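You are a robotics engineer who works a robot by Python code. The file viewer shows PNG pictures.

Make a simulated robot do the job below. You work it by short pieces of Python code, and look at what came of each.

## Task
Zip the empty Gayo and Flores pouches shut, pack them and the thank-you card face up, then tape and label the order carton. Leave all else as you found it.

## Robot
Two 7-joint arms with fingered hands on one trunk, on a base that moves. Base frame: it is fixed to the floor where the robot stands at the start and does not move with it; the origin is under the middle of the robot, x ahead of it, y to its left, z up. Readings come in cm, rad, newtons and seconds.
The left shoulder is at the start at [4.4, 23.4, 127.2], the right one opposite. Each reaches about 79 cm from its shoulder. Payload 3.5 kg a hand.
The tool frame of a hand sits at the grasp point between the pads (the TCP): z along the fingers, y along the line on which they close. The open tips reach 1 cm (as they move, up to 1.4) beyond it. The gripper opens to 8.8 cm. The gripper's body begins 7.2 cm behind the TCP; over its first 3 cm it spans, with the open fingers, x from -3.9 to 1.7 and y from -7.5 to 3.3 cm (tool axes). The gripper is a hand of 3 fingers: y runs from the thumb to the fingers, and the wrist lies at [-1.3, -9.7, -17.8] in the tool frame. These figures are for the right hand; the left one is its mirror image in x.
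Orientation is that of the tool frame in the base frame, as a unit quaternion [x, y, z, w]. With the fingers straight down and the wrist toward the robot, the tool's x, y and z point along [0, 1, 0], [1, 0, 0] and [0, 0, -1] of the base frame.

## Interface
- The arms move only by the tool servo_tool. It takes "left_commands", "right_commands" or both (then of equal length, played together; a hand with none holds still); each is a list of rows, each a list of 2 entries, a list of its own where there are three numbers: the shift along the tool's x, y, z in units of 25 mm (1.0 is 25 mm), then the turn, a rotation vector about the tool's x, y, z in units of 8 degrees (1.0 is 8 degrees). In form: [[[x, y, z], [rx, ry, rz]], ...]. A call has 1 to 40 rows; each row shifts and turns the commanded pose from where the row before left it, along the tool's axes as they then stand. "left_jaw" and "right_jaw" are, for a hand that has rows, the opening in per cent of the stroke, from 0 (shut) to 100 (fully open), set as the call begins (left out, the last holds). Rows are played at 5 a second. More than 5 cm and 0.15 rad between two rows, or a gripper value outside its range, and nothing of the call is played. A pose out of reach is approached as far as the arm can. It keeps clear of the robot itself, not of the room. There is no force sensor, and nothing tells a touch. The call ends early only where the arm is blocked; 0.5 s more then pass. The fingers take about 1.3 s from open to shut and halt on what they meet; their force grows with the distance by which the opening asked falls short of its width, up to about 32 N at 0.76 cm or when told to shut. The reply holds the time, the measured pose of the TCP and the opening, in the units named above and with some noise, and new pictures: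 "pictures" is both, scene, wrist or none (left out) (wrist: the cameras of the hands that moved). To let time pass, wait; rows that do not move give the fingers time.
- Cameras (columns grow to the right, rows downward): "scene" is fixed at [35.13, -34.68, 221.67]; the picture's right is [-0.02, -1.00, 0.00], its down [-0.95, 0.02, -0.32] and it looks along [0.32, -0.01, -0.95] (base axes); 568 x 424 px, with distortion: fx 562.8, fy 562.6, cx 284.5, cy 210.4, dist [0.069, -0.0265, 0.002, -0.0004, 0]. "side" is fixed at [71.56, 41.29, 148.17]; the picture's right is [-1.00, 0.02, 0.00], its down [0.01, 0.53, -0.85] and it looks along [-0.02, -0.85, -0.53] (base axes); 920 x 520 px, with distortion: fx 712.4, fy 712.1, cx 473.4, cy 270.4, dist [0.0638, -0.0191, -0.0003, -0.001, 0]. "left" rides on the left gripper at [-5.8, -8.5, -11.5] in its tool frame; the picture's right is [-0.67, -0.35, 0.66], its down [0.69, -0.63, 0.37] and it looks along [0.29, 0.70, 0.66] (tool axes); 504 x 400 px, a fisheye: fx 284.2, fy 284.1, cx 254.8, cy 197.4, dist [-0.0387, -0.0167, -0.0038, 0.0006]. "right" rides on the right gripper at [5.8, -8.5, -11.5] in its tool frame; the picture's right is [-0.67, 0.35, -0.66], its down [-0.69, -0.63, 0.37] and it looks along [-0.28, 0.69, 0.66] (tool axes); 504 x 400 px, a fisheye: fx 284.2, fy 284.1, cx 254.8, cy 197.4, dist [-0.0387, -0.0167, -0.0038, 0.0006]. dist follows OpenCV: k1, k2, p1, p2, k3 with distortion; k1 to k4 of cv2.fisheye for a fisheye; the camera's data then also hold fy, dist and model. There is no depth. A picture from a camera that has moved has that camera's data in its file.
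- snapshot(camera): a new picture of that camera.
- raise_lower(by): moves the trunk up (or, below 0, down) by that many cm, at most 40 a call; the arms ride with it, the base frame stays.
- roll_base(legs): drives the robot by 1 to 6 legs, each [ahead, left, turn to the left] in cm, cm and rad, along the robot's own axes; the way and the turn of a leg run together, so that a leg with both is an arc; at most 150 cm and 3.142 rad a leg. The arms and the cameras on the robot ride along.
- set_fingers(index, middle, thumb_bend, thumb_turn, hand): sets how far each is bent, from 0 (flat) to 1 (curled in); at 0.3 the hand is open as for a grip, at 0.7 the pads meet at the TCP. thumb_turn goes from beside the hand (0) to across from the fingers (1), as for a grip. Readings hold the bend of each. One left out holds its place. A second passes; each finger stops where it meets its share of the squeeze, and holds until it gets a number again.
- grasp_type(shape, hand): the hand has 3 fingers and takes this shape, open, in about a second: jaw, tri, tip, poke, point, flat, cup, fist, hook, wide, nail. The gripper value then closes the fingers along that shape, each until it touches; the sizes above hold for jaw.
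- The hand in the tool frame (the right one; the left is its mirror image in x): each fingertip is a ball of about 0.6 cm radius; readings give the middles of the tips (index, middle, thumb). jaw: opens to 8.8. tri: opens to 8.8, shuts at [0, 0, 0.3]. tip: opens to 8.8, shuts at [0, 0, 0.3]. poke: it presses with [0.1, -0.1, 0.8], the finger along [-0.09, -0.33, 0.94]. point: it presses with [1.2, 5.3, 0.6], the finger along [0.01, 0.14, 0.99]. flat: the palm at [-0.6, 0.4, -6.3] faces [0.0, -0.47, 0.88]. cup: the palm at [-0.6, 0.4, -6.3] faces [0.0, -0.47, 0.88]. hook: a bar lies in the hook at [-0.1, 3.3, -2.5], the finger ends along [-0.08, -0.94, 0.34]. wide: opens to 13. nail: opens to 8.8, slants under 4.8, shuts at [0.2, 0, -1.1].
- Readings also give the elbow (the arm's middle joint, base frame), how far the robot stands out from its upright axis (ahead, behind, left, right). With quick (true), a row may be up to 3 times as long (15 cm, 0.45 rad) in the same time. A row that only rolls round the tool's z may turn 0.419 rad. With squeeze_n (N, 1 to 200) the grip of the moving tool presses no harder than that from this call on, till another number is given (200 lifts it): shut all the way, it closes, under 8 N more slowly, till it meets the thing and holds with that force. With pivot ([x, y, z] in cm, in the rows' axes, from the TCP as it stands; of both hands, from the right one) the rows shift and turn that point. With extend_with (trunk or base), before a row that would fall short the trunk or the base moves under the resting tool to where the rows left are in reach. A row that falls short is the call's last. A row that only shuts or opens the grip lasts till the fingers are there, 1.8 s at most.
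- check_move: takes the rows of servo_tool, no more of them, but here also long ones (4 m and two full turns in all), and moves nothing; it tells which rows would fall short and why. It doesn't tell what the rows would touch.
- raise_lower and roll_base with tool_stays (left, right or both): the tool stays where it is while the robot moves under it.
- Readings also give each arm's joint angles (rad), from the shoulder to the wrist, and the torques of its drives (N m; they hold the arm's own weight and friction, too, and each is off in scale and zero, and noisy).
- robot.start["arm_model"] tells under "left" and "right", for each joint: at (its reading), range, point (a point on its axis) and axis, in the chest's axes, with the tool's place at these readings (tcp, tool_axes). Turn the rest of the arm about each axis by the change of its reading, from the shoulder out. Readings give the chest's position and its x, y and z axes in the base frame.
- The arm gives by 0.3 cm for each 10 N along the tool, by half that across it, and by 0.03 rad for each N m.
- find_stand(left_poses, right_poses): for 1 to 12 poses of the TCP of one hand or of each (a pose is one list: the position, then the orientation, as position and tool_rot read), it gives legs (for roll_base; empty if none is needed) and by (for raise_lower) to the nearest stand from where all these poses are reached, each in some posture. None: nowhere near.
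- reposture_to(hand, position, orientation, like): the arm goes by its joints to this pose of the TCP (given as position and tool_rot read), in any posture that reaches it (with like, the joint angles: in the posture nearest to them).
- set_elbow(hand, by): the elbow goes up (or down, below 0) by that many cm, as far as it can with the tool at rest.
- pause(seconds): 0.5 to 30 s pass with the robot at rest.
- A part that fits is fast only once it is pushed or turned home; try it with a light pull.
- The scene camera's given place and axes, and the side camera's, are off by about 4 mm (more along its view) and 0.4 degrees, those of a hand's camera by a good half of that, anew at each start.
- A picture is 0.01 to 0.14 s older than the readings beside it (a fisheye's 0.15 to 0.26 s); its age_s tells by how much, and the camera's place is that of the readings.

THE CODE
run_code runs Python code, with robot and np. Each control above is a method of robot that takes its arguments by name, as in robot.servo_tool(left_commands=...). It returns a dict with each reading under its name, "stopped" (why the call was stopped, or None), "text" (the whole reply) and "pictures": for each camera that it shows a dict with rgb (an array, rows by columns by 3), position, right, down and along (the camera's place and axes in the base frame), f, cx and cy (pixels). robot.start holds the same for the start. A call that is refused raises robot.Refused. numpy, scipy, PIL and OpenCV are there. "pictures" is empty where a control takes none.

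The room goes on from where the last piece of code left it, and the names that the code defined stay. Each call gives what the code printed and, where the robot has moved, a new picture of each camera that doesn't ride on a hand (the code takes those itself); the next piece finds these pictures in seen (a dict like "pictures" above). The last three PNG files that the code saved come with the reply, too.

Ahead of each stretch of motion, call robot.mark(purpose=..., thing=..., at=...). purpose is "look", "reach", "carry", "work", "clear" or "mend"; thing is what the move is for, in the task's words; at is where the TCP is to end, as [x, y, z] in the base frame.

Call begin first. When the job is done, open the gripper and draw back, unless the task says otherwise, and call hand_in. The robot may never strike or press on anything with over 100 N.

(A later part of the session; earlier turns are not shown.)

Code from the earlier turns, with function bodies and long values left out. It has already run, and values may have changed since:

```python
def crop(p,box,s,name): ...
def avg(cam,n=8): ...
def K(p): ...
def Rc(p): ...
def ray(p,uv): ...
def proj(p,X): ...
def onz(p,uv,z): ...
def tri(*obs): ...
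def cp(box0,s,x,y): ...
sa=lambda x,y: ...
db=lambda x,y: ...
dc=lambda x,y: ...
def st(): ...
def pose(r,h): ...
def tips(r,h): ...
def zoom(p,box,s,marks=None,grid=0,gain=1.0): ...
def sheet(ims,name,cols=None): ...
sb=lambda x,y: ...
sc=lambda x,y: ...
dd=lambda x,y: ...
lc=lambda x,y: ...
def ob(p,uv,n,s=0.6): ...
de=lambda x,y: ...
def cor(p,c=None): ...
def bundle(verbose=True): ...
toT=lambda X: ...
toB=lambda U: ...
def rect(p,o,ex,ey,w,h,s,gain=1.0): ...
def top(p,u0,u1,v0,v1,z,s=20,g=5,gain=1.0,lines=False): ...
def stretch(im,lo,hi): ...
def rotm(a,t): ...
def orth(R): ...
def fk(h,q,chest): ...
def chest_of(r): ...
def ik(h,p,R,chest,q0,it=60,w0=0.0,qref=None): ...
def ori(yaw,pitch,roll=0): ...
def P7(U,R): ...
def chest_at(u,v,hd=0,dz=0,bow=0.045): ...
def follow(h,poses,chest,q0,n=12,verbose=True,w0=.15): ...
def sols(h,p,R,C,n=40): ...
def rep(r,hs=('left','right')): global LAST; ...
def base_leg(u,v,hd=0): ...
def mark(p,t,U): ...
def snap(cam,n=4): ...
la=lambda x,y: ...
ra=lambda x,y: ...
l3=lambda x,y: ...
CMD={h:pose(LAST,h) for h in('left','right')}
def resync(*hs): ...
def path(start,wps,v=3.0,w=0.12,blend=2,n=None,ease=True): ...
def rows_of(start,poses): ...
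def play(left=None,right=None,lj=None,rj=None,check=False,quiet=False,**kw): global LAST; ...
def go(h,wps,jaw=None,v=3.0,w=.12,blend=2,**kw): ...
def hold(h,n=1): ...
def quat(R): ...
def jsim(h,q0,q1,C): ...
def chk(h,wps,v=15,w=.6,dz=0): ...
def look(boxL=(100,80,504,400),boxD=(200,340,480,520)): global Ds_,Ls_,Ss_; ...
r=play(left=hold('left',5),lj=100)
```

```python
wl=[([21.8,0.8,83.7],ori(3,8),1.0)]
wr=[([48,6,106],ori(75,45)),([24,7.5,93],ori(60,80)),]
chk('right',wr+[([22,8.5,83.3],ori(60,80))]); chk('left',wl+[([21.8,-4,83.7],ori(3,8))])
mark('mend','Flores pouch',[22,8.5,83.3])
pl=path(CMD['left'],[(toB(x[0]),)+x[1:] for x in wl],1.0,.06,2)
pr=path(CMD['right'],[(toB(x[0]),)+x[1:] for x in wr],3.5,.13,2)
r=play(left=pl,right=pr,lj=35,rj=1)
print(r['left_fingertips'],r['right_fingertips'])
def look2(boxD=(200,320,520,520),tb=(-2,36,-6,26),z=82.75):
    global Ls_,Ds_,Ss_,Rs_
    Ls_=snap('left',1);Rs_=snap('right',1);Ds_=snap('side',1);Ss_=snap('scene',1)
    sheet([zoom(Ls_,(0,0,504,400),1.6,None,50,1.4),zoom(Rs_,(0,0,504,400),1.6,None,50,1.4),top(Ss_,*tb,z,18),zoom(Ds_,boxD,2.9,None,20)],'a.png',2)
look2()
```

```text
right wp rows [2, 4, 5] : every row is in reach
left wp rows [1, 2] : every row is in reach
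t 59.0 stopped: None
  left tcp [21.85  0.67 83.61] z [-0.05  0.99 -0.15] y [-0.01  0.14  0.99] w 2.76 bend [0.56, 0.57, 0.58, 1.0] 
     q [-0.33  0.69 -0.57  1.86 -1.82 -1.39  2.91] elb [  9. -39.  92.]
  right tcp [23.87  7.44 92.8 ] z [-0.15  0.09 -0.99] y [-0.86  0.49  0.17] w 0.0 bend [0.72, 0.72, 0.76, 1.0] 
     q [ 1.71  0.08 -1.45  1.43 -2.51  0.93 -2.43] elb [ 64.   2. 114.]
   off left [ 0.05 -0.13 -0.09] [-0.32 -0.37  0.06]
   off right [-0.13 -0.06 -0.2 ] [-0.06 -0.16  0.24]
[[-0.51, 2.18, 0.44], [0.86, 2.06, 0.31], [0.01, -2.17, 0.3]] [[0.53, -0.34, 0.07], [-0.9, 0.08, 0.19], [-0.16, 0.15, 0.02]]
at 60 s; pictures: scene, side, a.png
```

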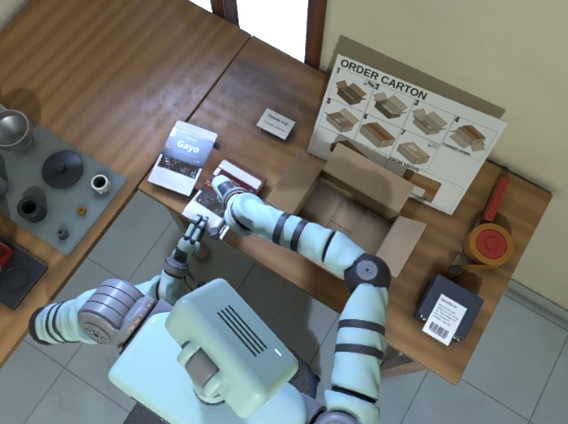

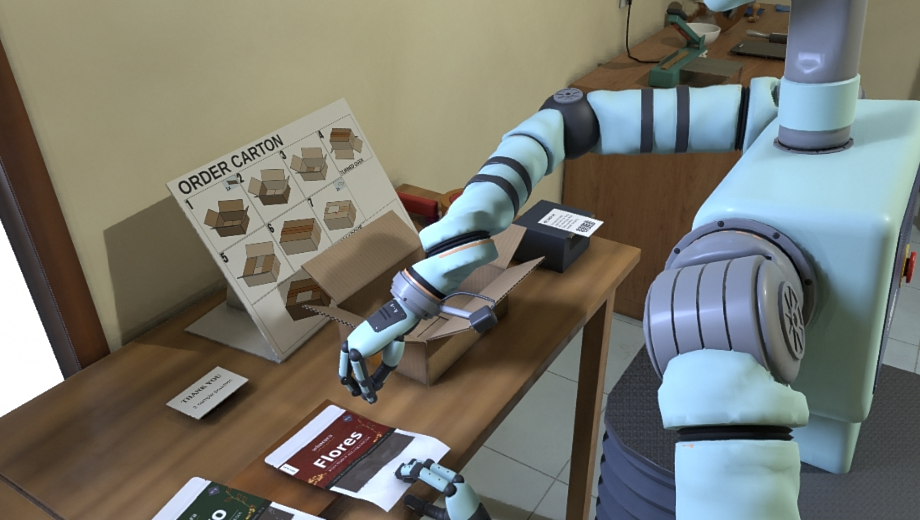

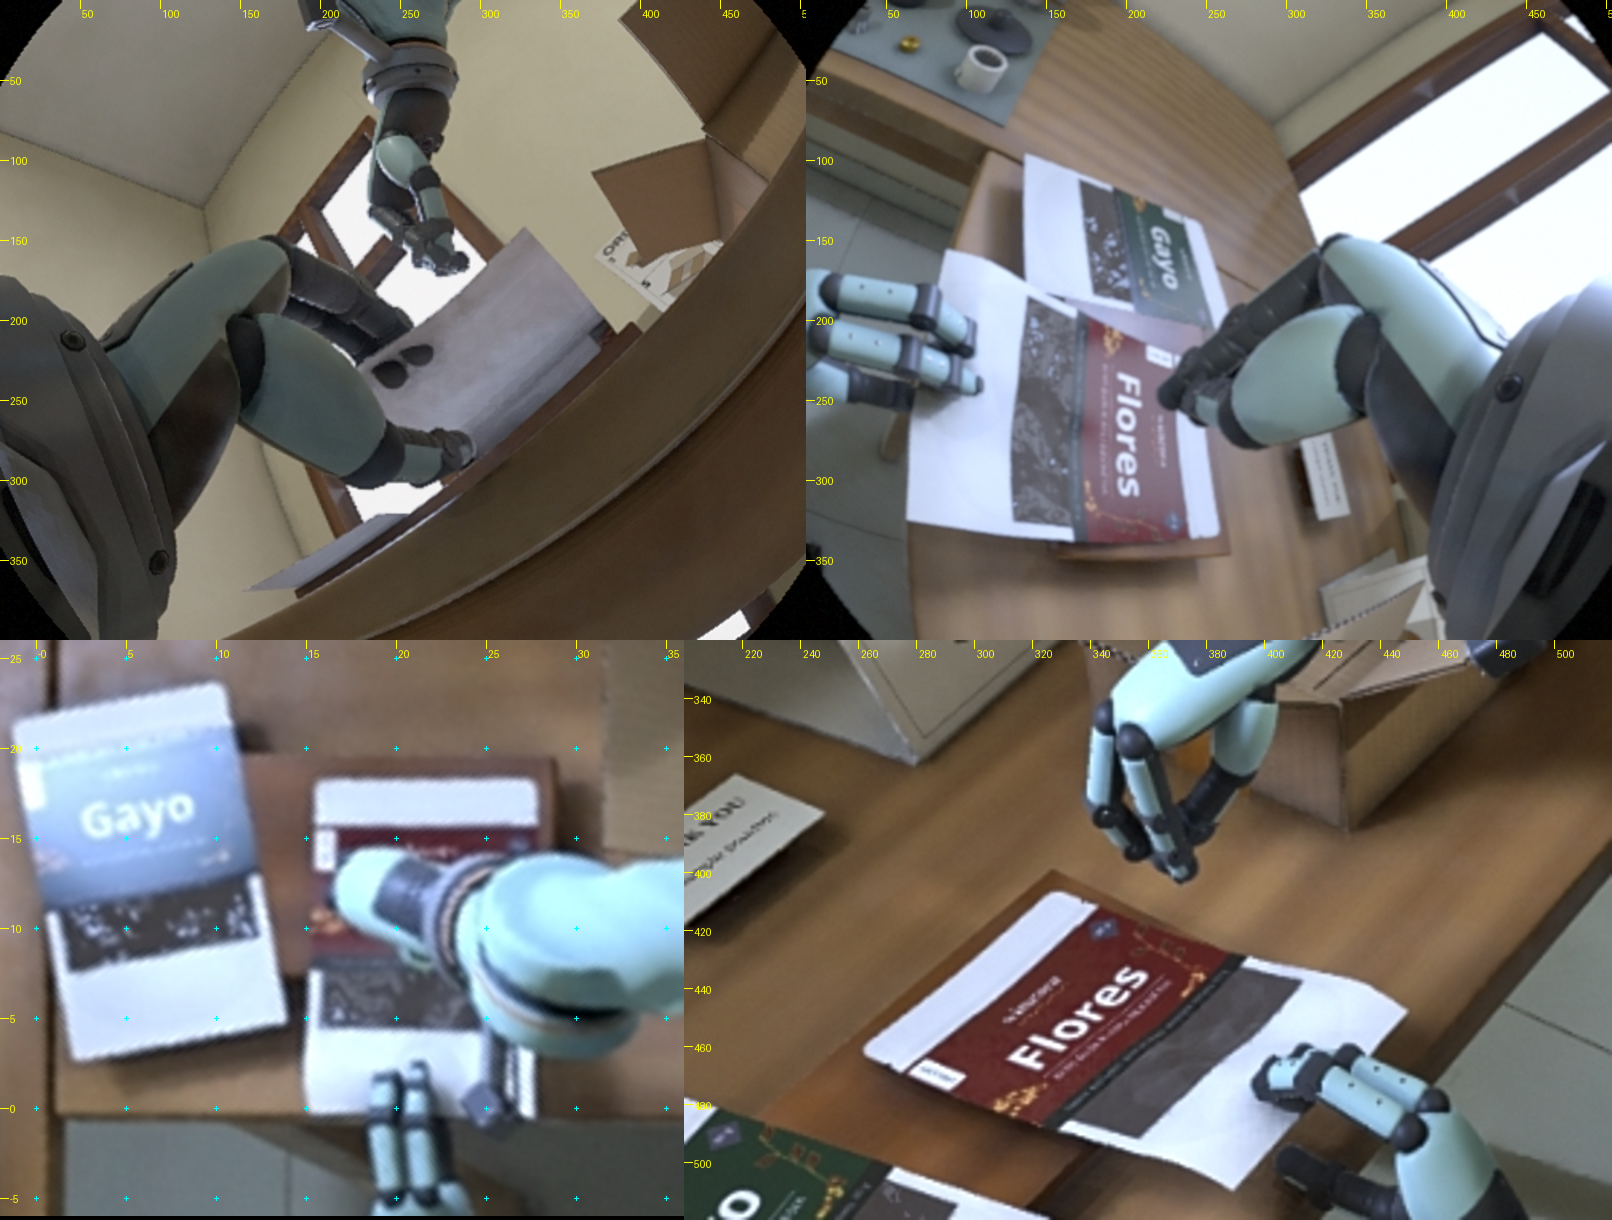

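```python
r=go('right',[([22,8.8,86],ori(60,83),2.5),([21.8,8.9,83.35],ori(60,85),.7)],jaw=6,blend=1.5)
print(r['right_fingertips'],toT(tips(r,'right')),r['right_joint torques'])
look2()
```

```text
t 62.2 stopped: None
  right tcp [21.83  8.59 83.81] z [-0.08  0.04 -1.  ] y [-0.87  0.49  0.08] w 0.51 bend [0.68, 0.68, 0.67, 1.0] 
     q [ 1.63 -0.13 -1.59  1.03 -2.3   0.73 -2.57] elb [ 59.  -1. 110.]
   off right [ 0.03 -0.31  0.46] [-0.44  0.08  0.28]
[[0.5, 0.85, 0.24], [-0.9, 0.8, 0.32], [-0.1, -0.87, 0.24]] [[20.83  8.58 83.65]
 [21.56  9.77 83.55]
 [22.61  8.25 83.5 ]] [6.4, 1.62, -0.29, 0.02, 0.26, 0.68, -0.07]
at 63 s; pictures: scene, side, a.png
```

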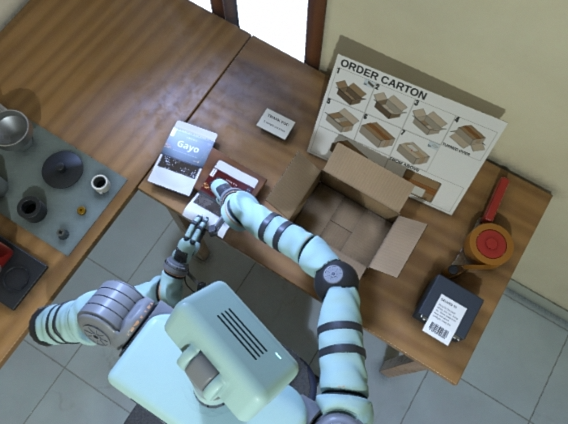

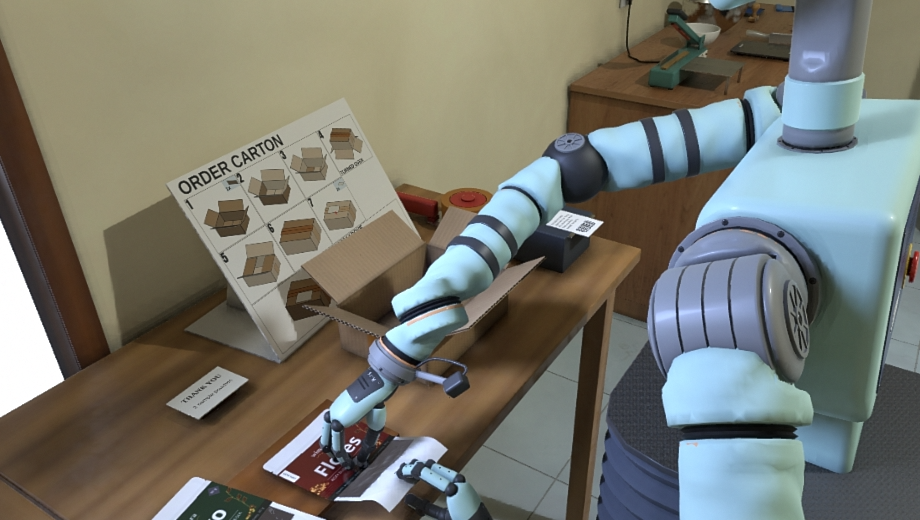

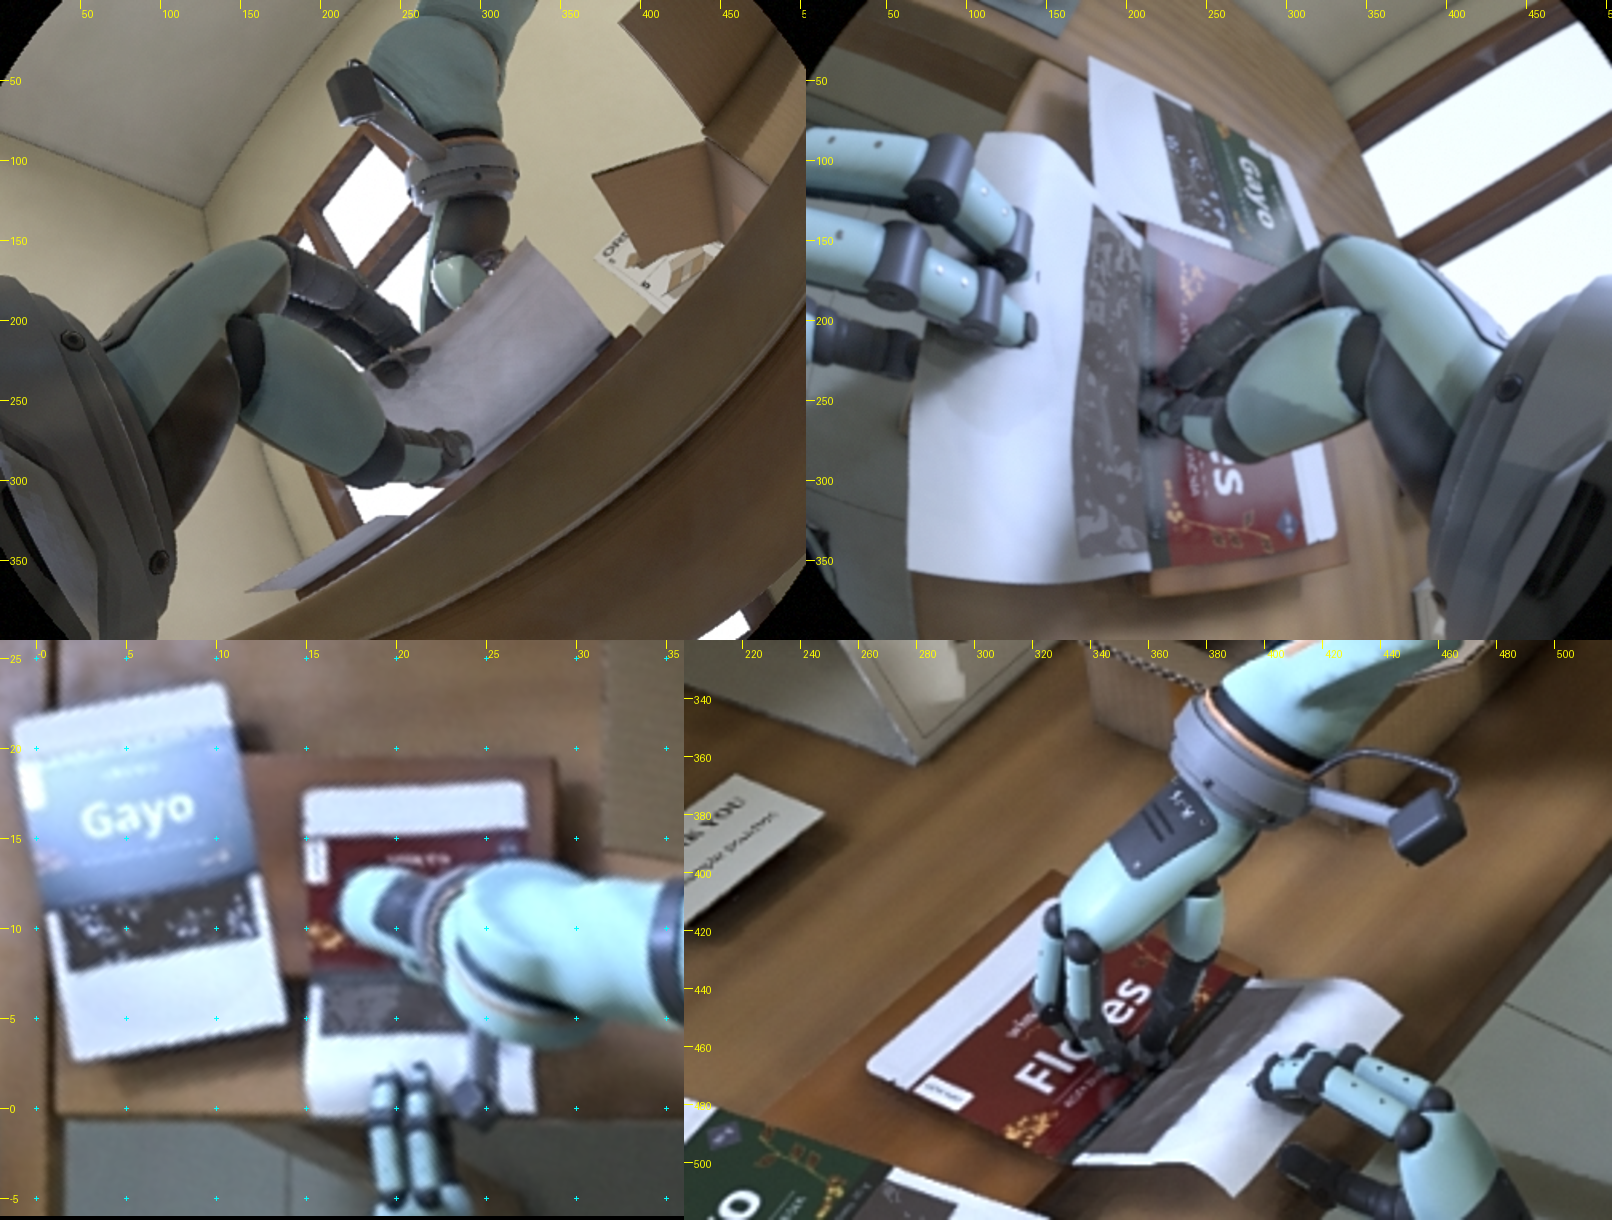

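```python
mark('mend','Flores pouch',[21.8,-1.2,84.8])
r=go('left',[([21.8,-1.2,84.8],ori(3,8))],v=.45,blend=1)
print(r['left_fingertips'],toT(tips(r,'right')))
look2()
```

```text
t 64.6 stopped: None
  left tcp [22.03 -1.26 84.66] z [-0.05  0.99 -0.15] y [-0.01  0.15  0.99] w 3.0 bend [0.57, 0.56, 0.58, 1.0] 
     q [-0.39  0.71 -0.57  1.92 -1.82 -1.4   2.9 ] elb [  8. -40.  94.]
   off left [ 0.23 -0.06 -0.14] [-0.46 -0.29  0.05]
[[-0.5, 2.06, 0.34], [0.89, 2.13, 0.25], [0.01, -2.17, 0.3]] [[20.78  8.65 83.7 ]
 [21.52 10.01 83.73]
 [22.61  8.31 83.6 ]]
at 66 s; pictures: scene, side, a.png
```

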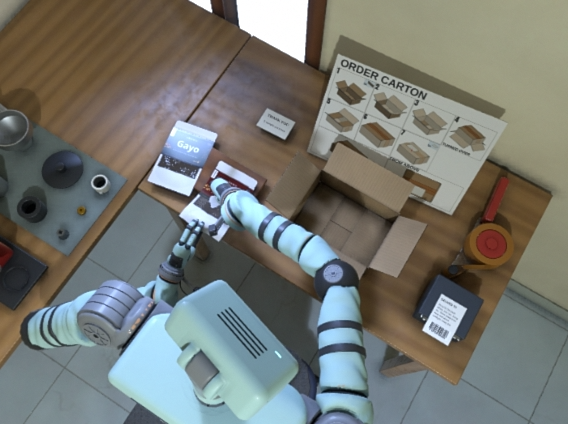

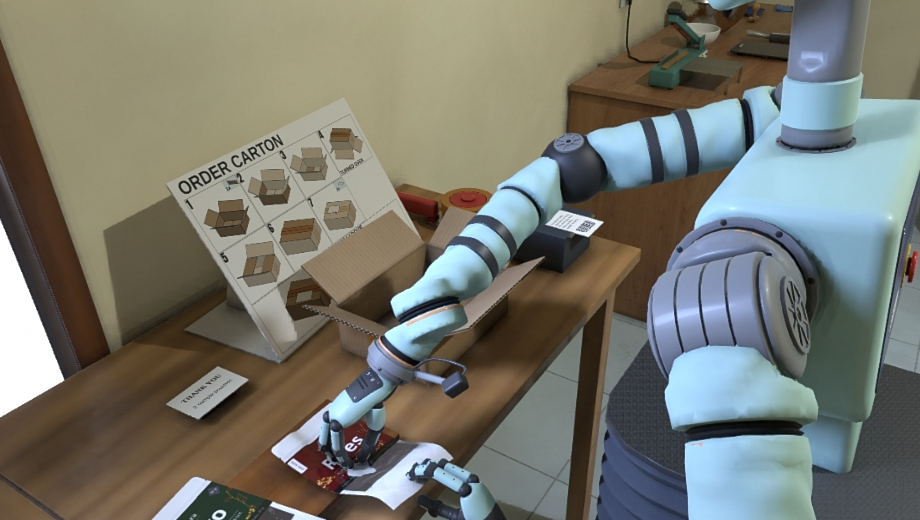

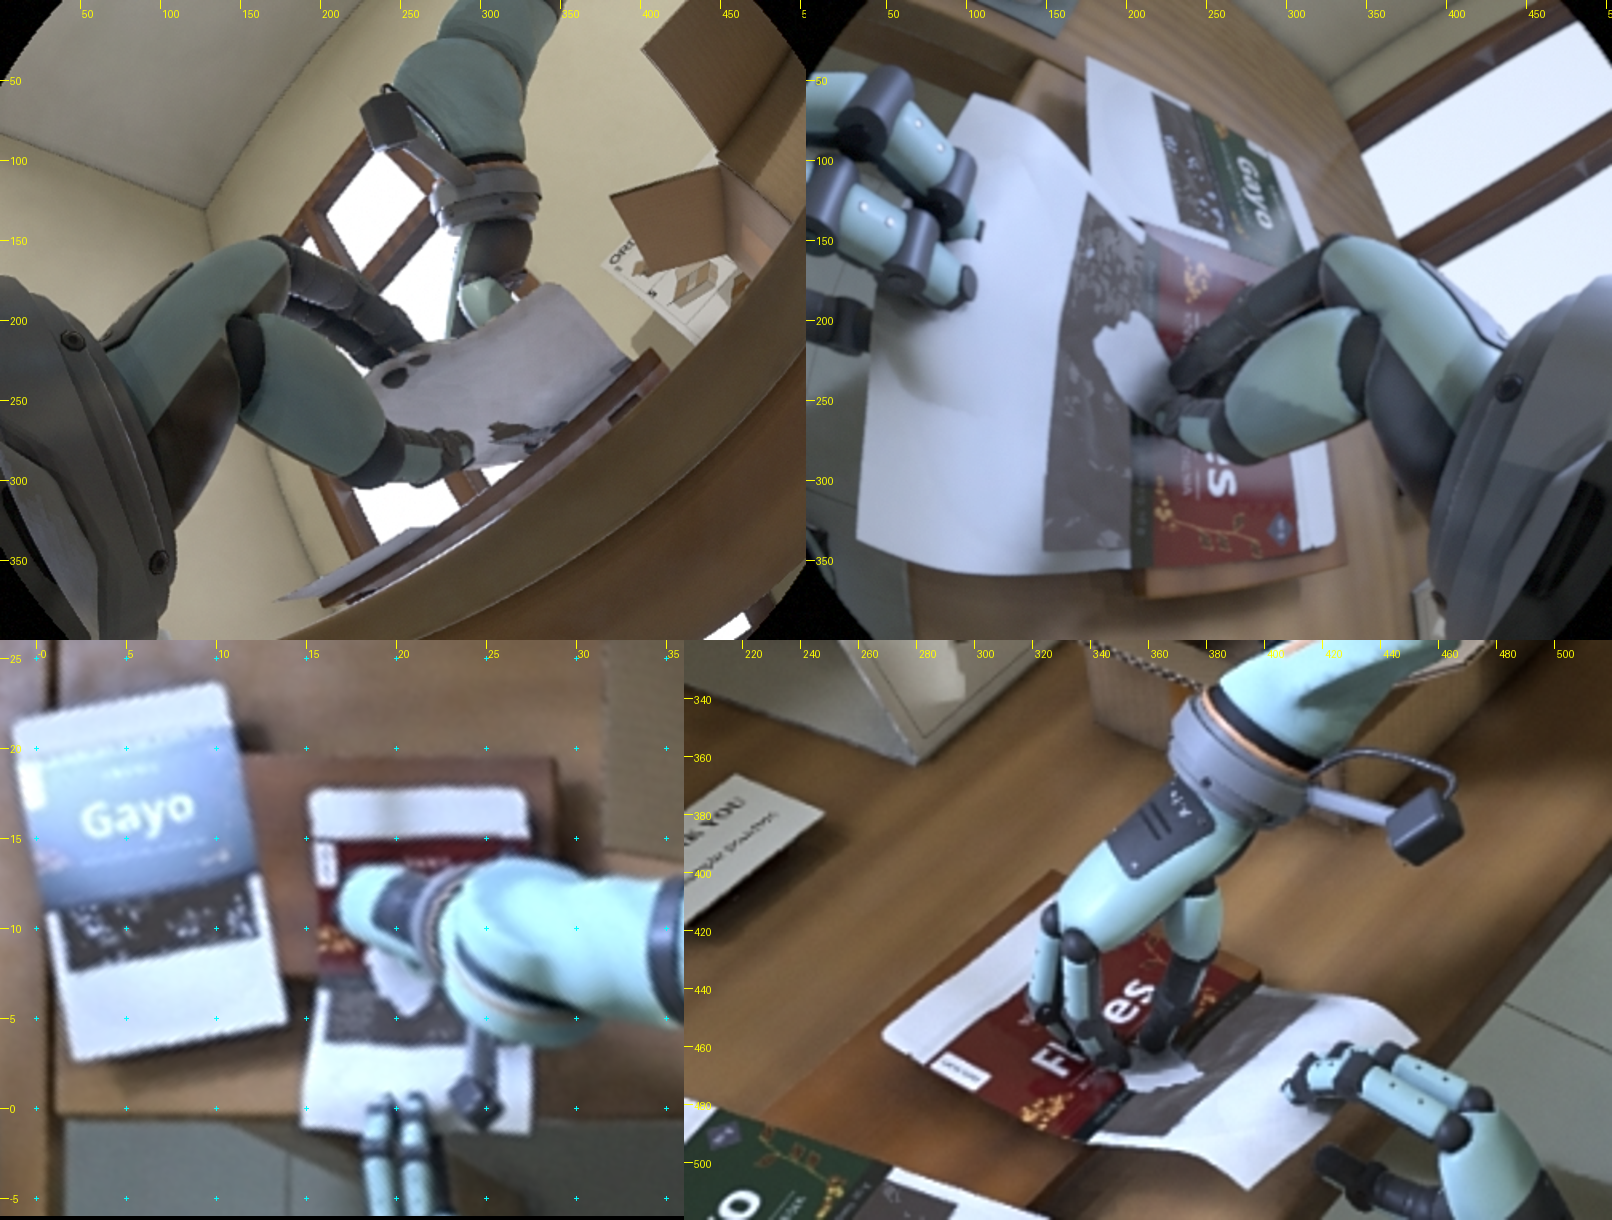

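```python
r=go('left',[([21.8,-2.8,84.6],ori(3,8))],v=.4,blend=1)
print(r['left_fingertips'],toT(tips(r,'right')),r['left_joint torques'])
look2()
```

```text
t 70.0 stopped: None
  left tcp [21.89 -2.66 84.44] z [-0.05  0.99 -0.15] y [-0.01  0.15  0.99] w 2.91 bend [0.56, 0.56, 0.58, 1.0] 
     q [-0.42  0.71 -0.58  1.92 -1.83 -1.43  2.92] elb [  8. -41.  94.]
   off left [ 0.09  0.14 -0.16] [-0.58 -0.32  0.17]
[[-0.5, 2.06, 0.34], [0.91, 2.15, 0.24], [0.01, -2.17, 0.3]] [[21.09  8.37 83.7 ]
 [21.67  9.71 83.53]
 [22.13  8.25 83.67]] [-3.3, 3.55, 0.48, 5.54, -0.79, -1.08, 0.16]
at 71 s; pictures: scene, side, a.png
```

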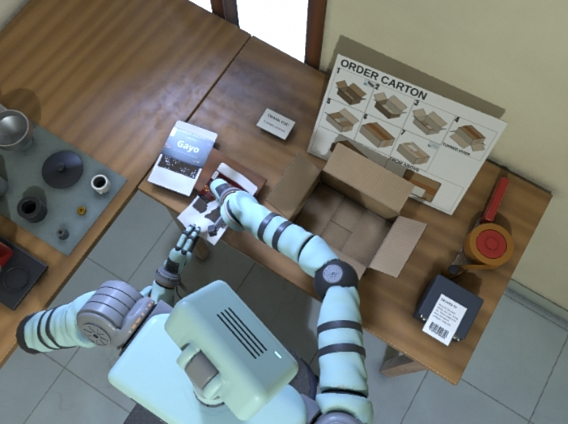

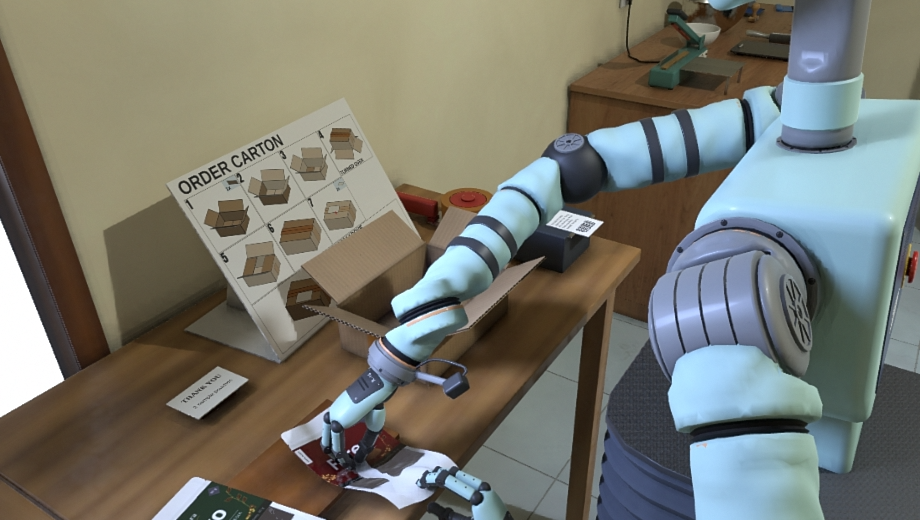

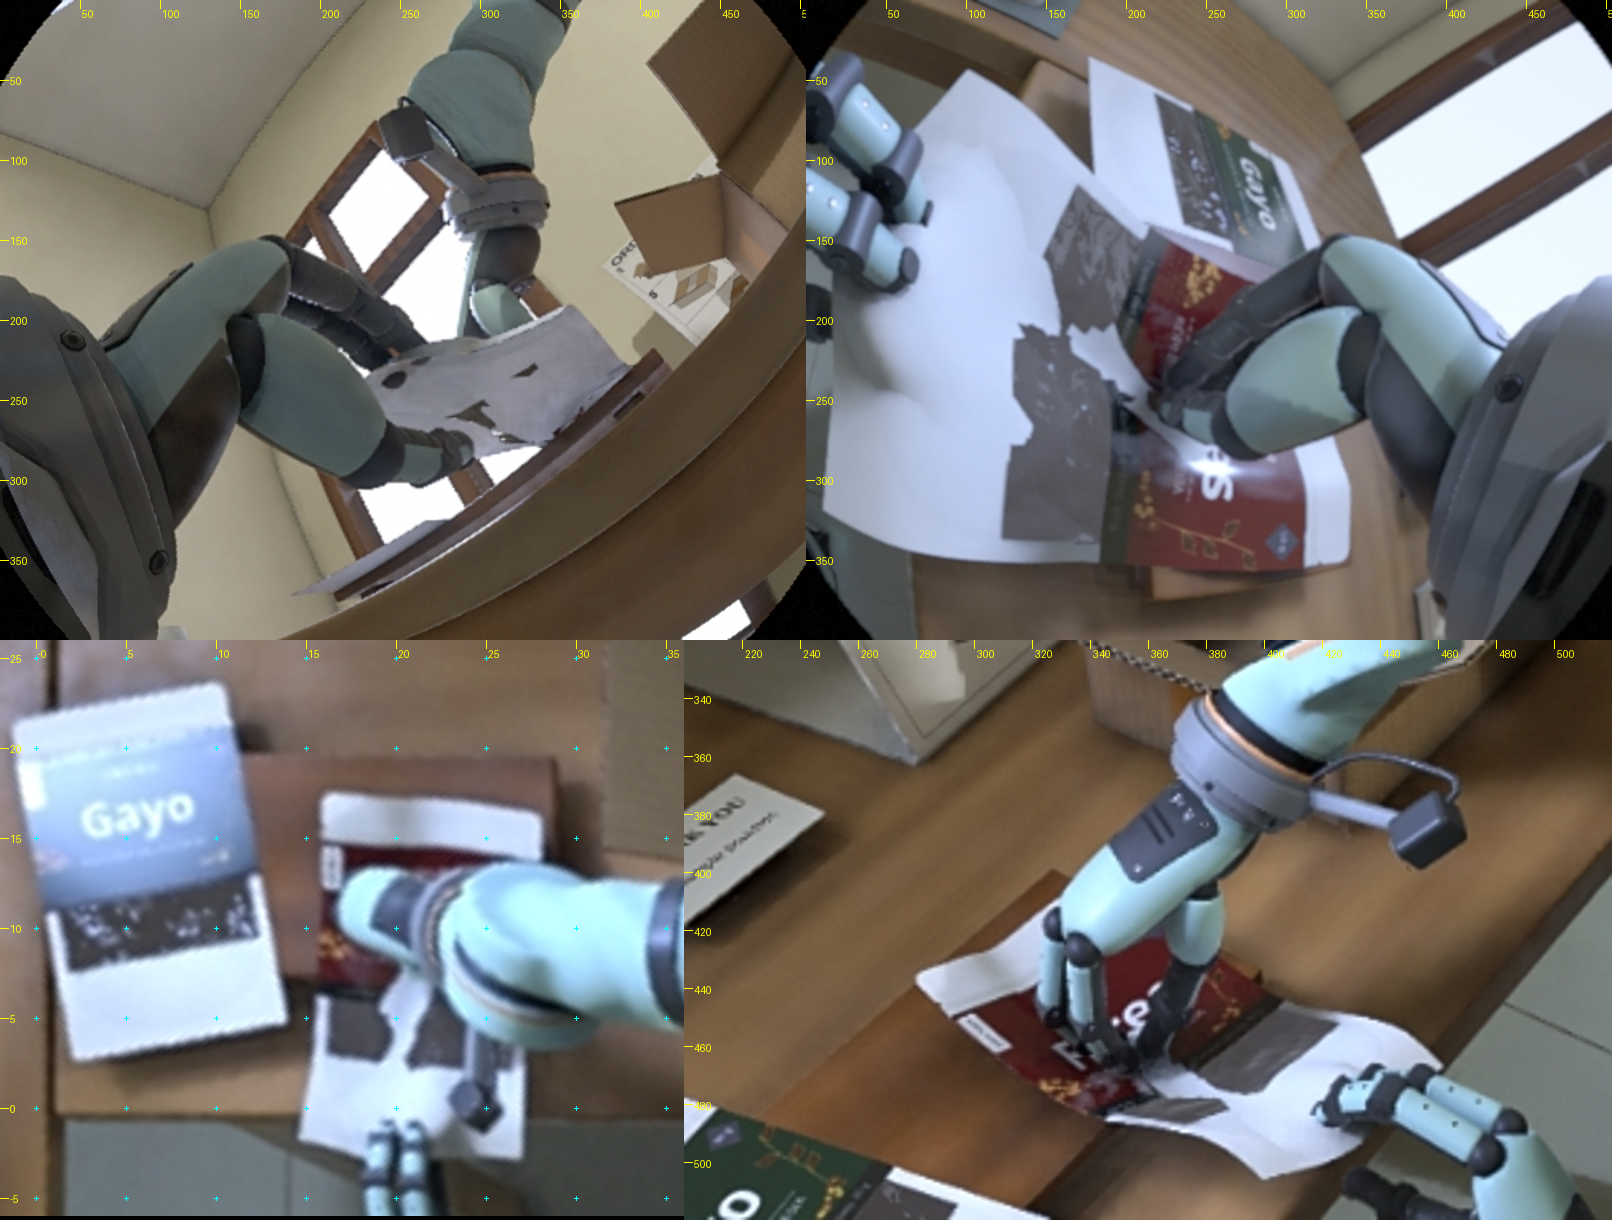

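```python
mark('mend','Flores pouch',[21.8,3.2,83.8])
r=go('left',[([21.8,3.0,83.9],ori(3,4))],v=1.2,blend=1)
r=robot.set_fingers(hand='left',index=.3,middle=.3,thumb_bend=.66); rep(r,('left',))
print(r['left_fingertips'],toT(tips(r,'left')),toT(tips(r,'right')))
look2()
```

```text
t 73.7 stopped: None
  left tcp [21.98  2.98 83.85] z [-0.05  1.   -0.08] y [-0.01  0.08  1.  ] w 2.98 bend [0.56, 0.56, 0.58, 1.0] 
     q [-0.24  0.65 -0.56  1.77 -1.83 -1.42  2.96] elb [ 10. -36.  91.]
   off left [ 0.18 -0.02 -0.05] [-0.39 -0.38  0.11]
t 75.1 stopped: None
  left tcp [21.89  3.13 83.81] z [-0.05  1.   -0.07] y [-0.01  0.07  1.  ] w 4.32 bend [0.32, 0.31, 0.68, 1.0] 
     q [-0.24  0.65 -0.56  1.76 -1.83 -1.43  2.96] elb [ 10. -36.  91.]
[[-0.32, 4.67, 0.33], [0.96, 4.98, 0.36], [-0.1, -1.08, 0.31]] [[22.16  3.8  88.45]
 [20.88  3.78 88.75]
 [21.98  3.36 82.71]] [[20.87  8.54 83.68]
 [21.6   9.79 83.62]
 [22.24  8.52 83.72]]
at 76 s; pictures: scene, side, a.png
```

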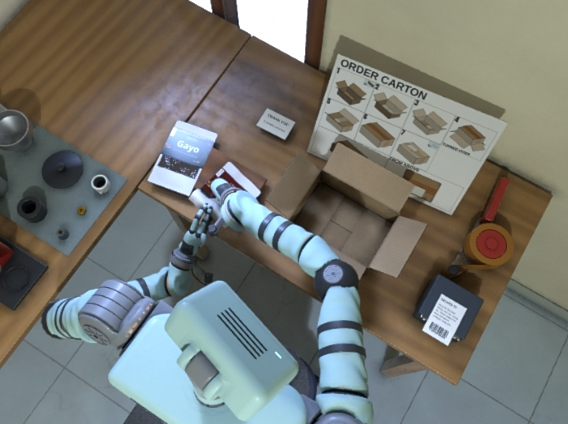

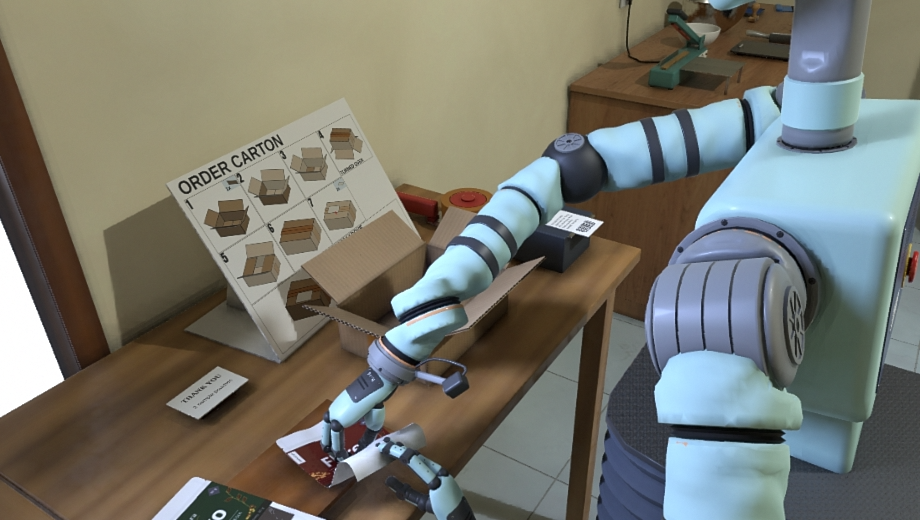

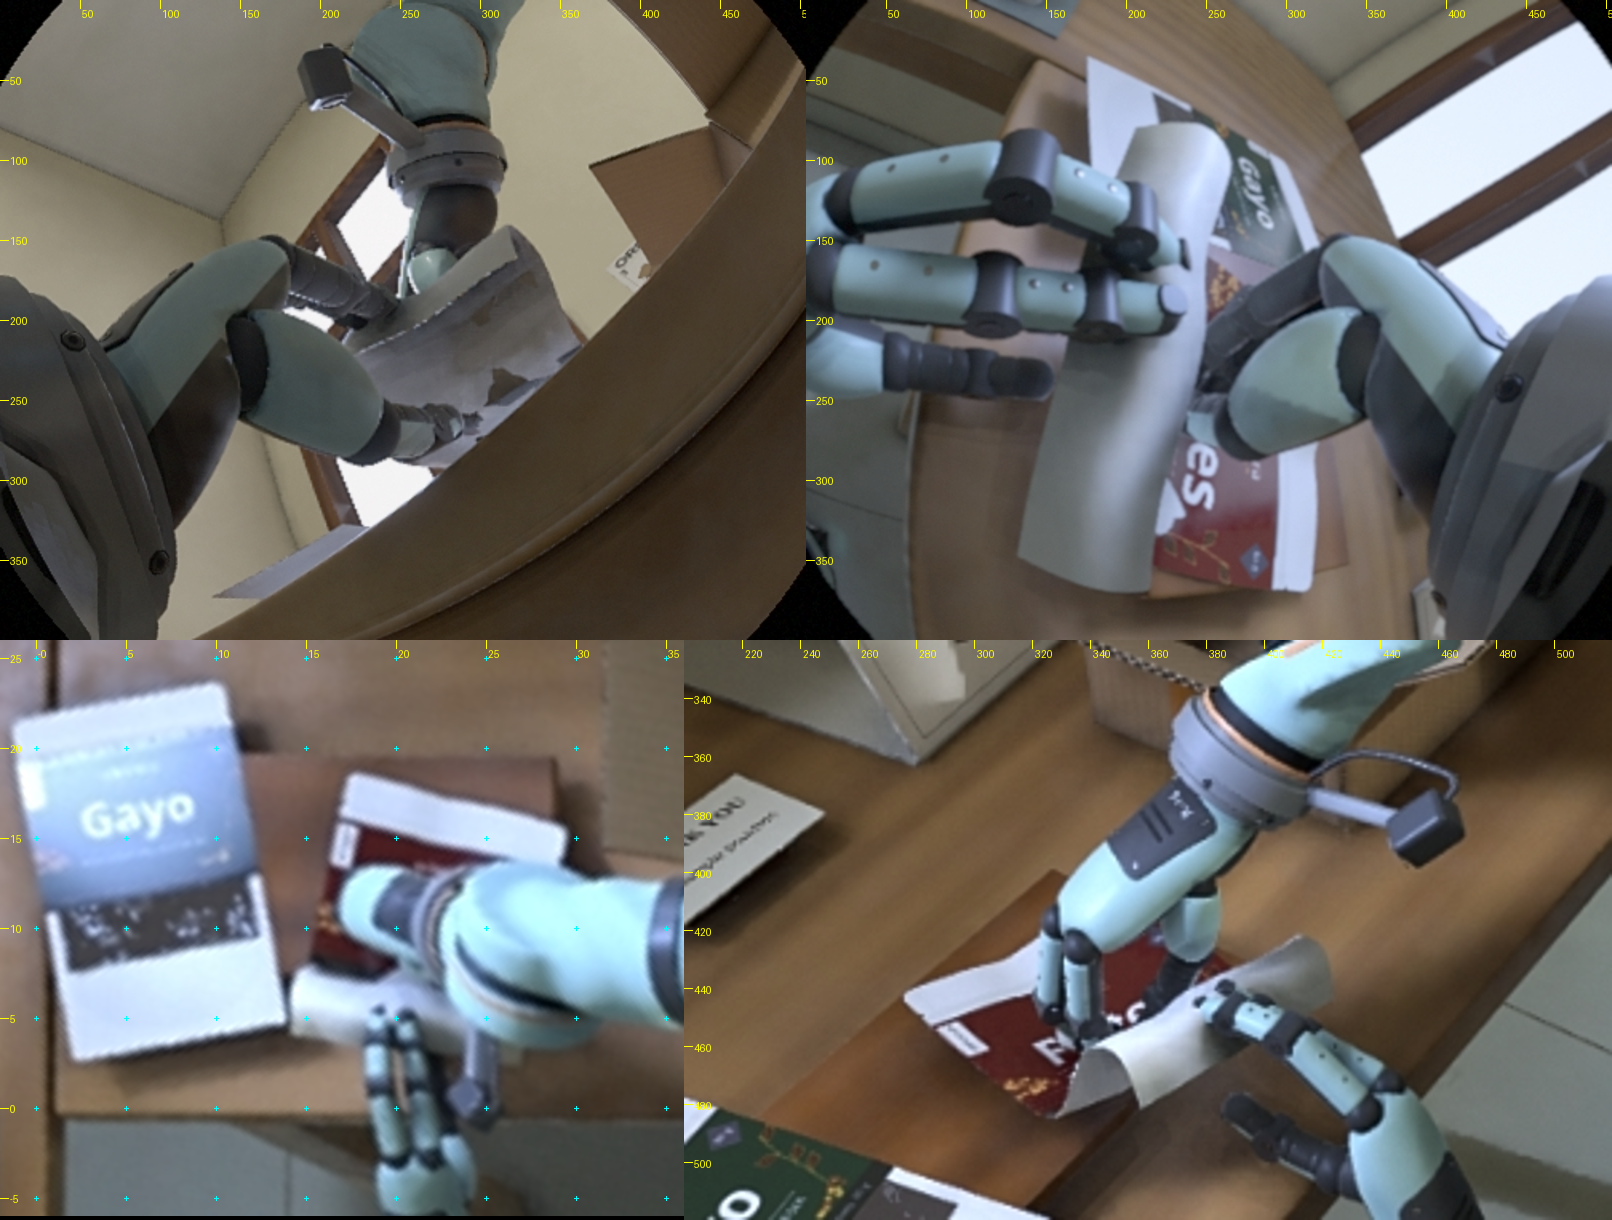

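```python
r=robot.set_fingers(hand='left',index=.08,middle=.08); rep(r,('left',))
print(r['left_fingertips'],toT(tips(r,'left')),toT(tips(r,'right')))
look2()
```

```text
t 79.7 stopped: None
  left tcp [21.93  3.19 83.75] z [-0.06  1.   -0.08] y [-0.01  0.07  1.  ] w 6.48 bend [0.13, 0.12, 0.67, 1.0] 
     q [-0.24  0.65 -0.56  1.76 -1.83 -1.43  2.96] elb [ 10. -36.  91.]
[[-0.62, 6.8, -0.77], [0.8, 7.65, -0.51], [-0.1, -1.08, 0.31]] [[22.53  2.97 90.59]
 [21.09  3.21 91.41]
 [22.03  3.42 82.65]] [[20.73  8.6  83.62]
 [21.46  9.86 83.55]
 [21.89  8.66 83.77]]
at 81 s; pictures: scene, side, a.png
```

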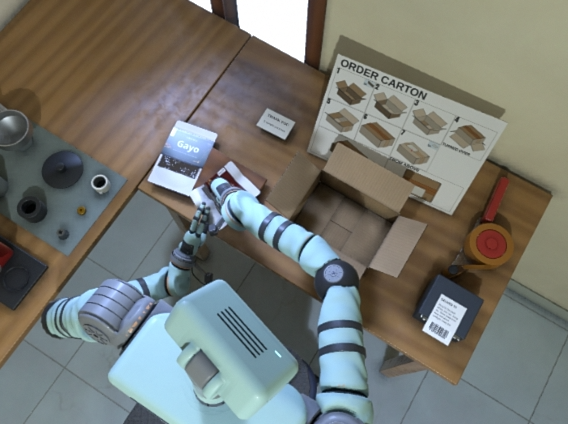

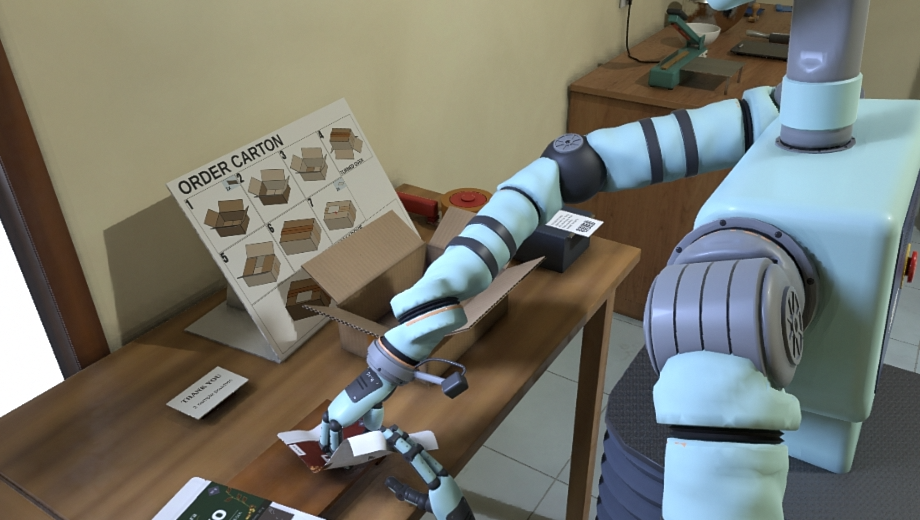

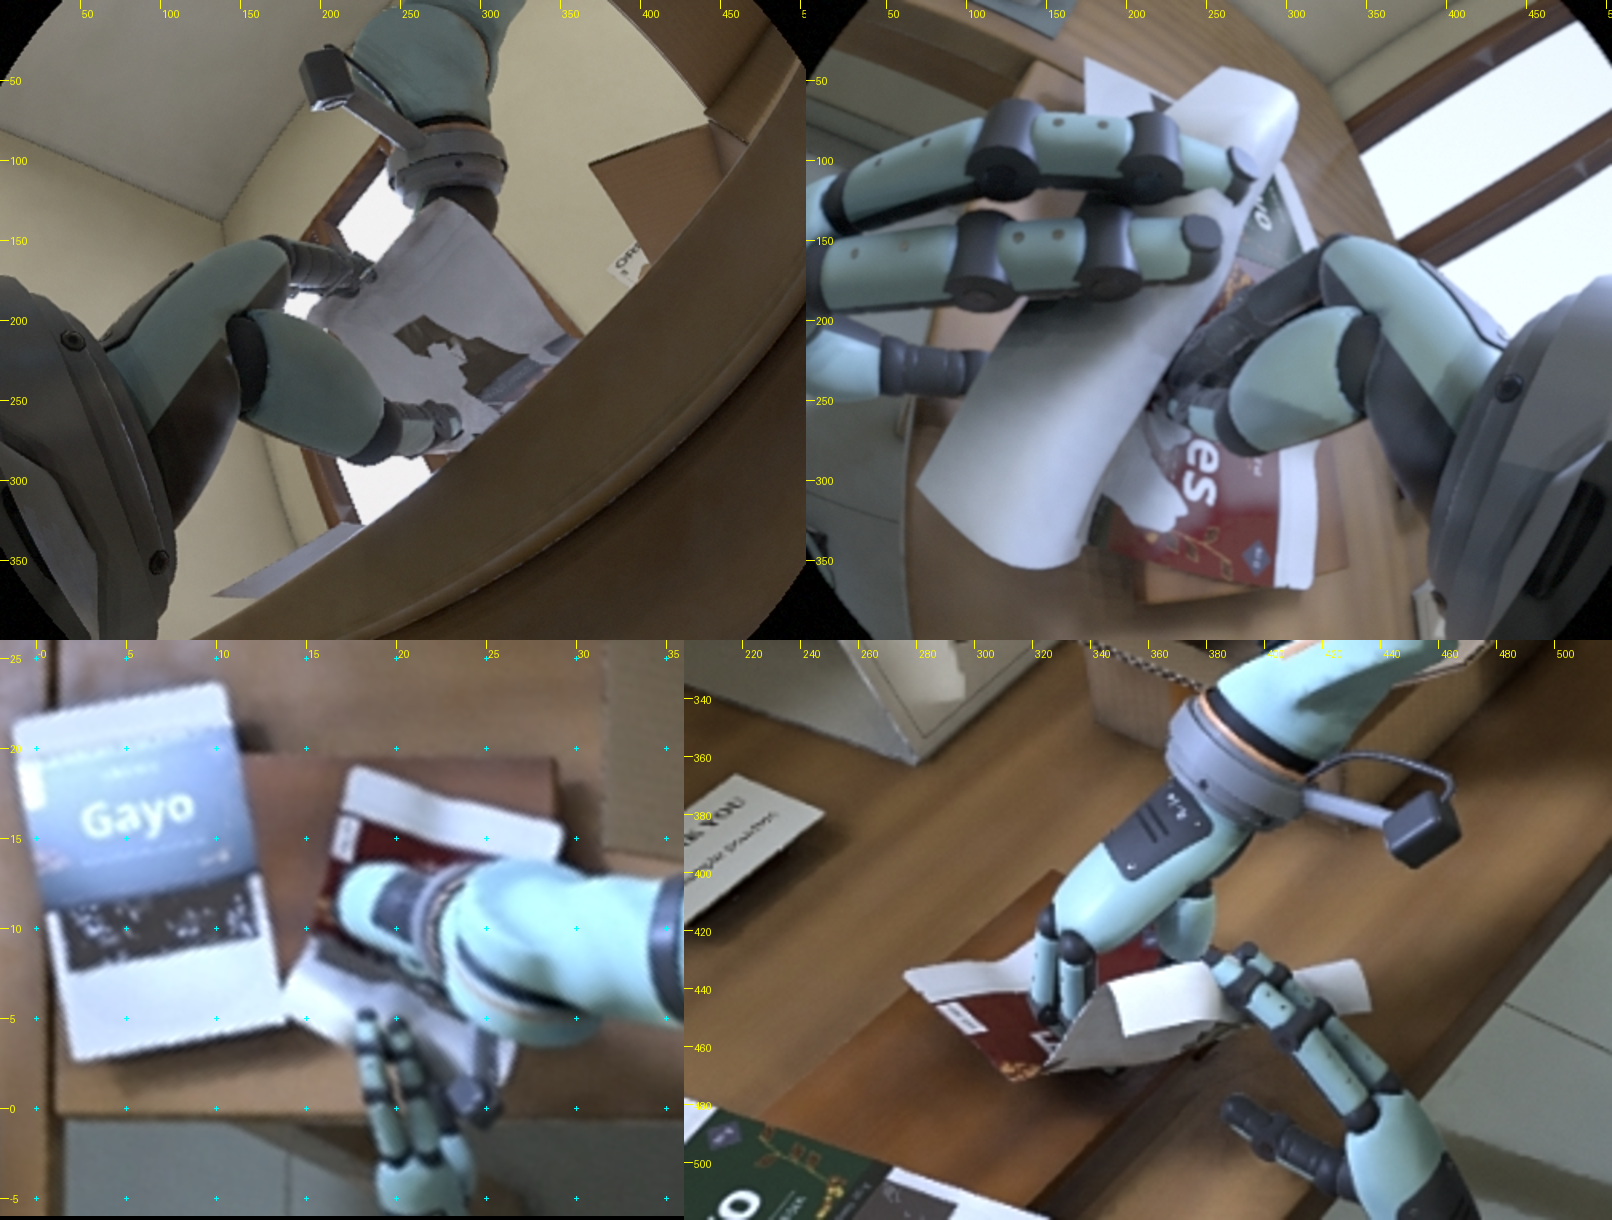

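```python
r=go('left',[([21.8,2.4,85.3],ori(3,4))],v=.4,blend=1)
print(r['left_fingertips'],toT(tips(r,'left')),toT(tips(r,'right')),r['left_joint torques'])
look2()
```

```text
t 84.1 stopped: None
  left tcp [21.85  2.53 85.03] z [-0.06  1.   -0.08] y [-0.01  0.08  1.  ] w 6.69 bend [0.11, 0.12, 0.39, 1.0] 
     q [-0.27  0.68 -0.56  1.83 -1.82 -1.41  2.92] elb [  9. -37.  92.]
   off left [ 0.05  0.13 -0.27] [-0.43 -0.27  0.21]
[[-0.66, 6.97, -0.89], [0.8, 7.65, -0.51], [-0.1, -1.08, 0.31]] [[22.5   2.22 92.05]
 [21.02  2.57 92.69]
 [21.95  2.76 83.93]] [[20.97  8.62 83.61]
 [21.59  9.91 83.5 ]
 [22.18  8.98 83.65]] [-0.02, 3.92, 2.31, 6.73, -0.85, -1.17, 0.07]
at 85 s; pictures: scene, side, a.png
```

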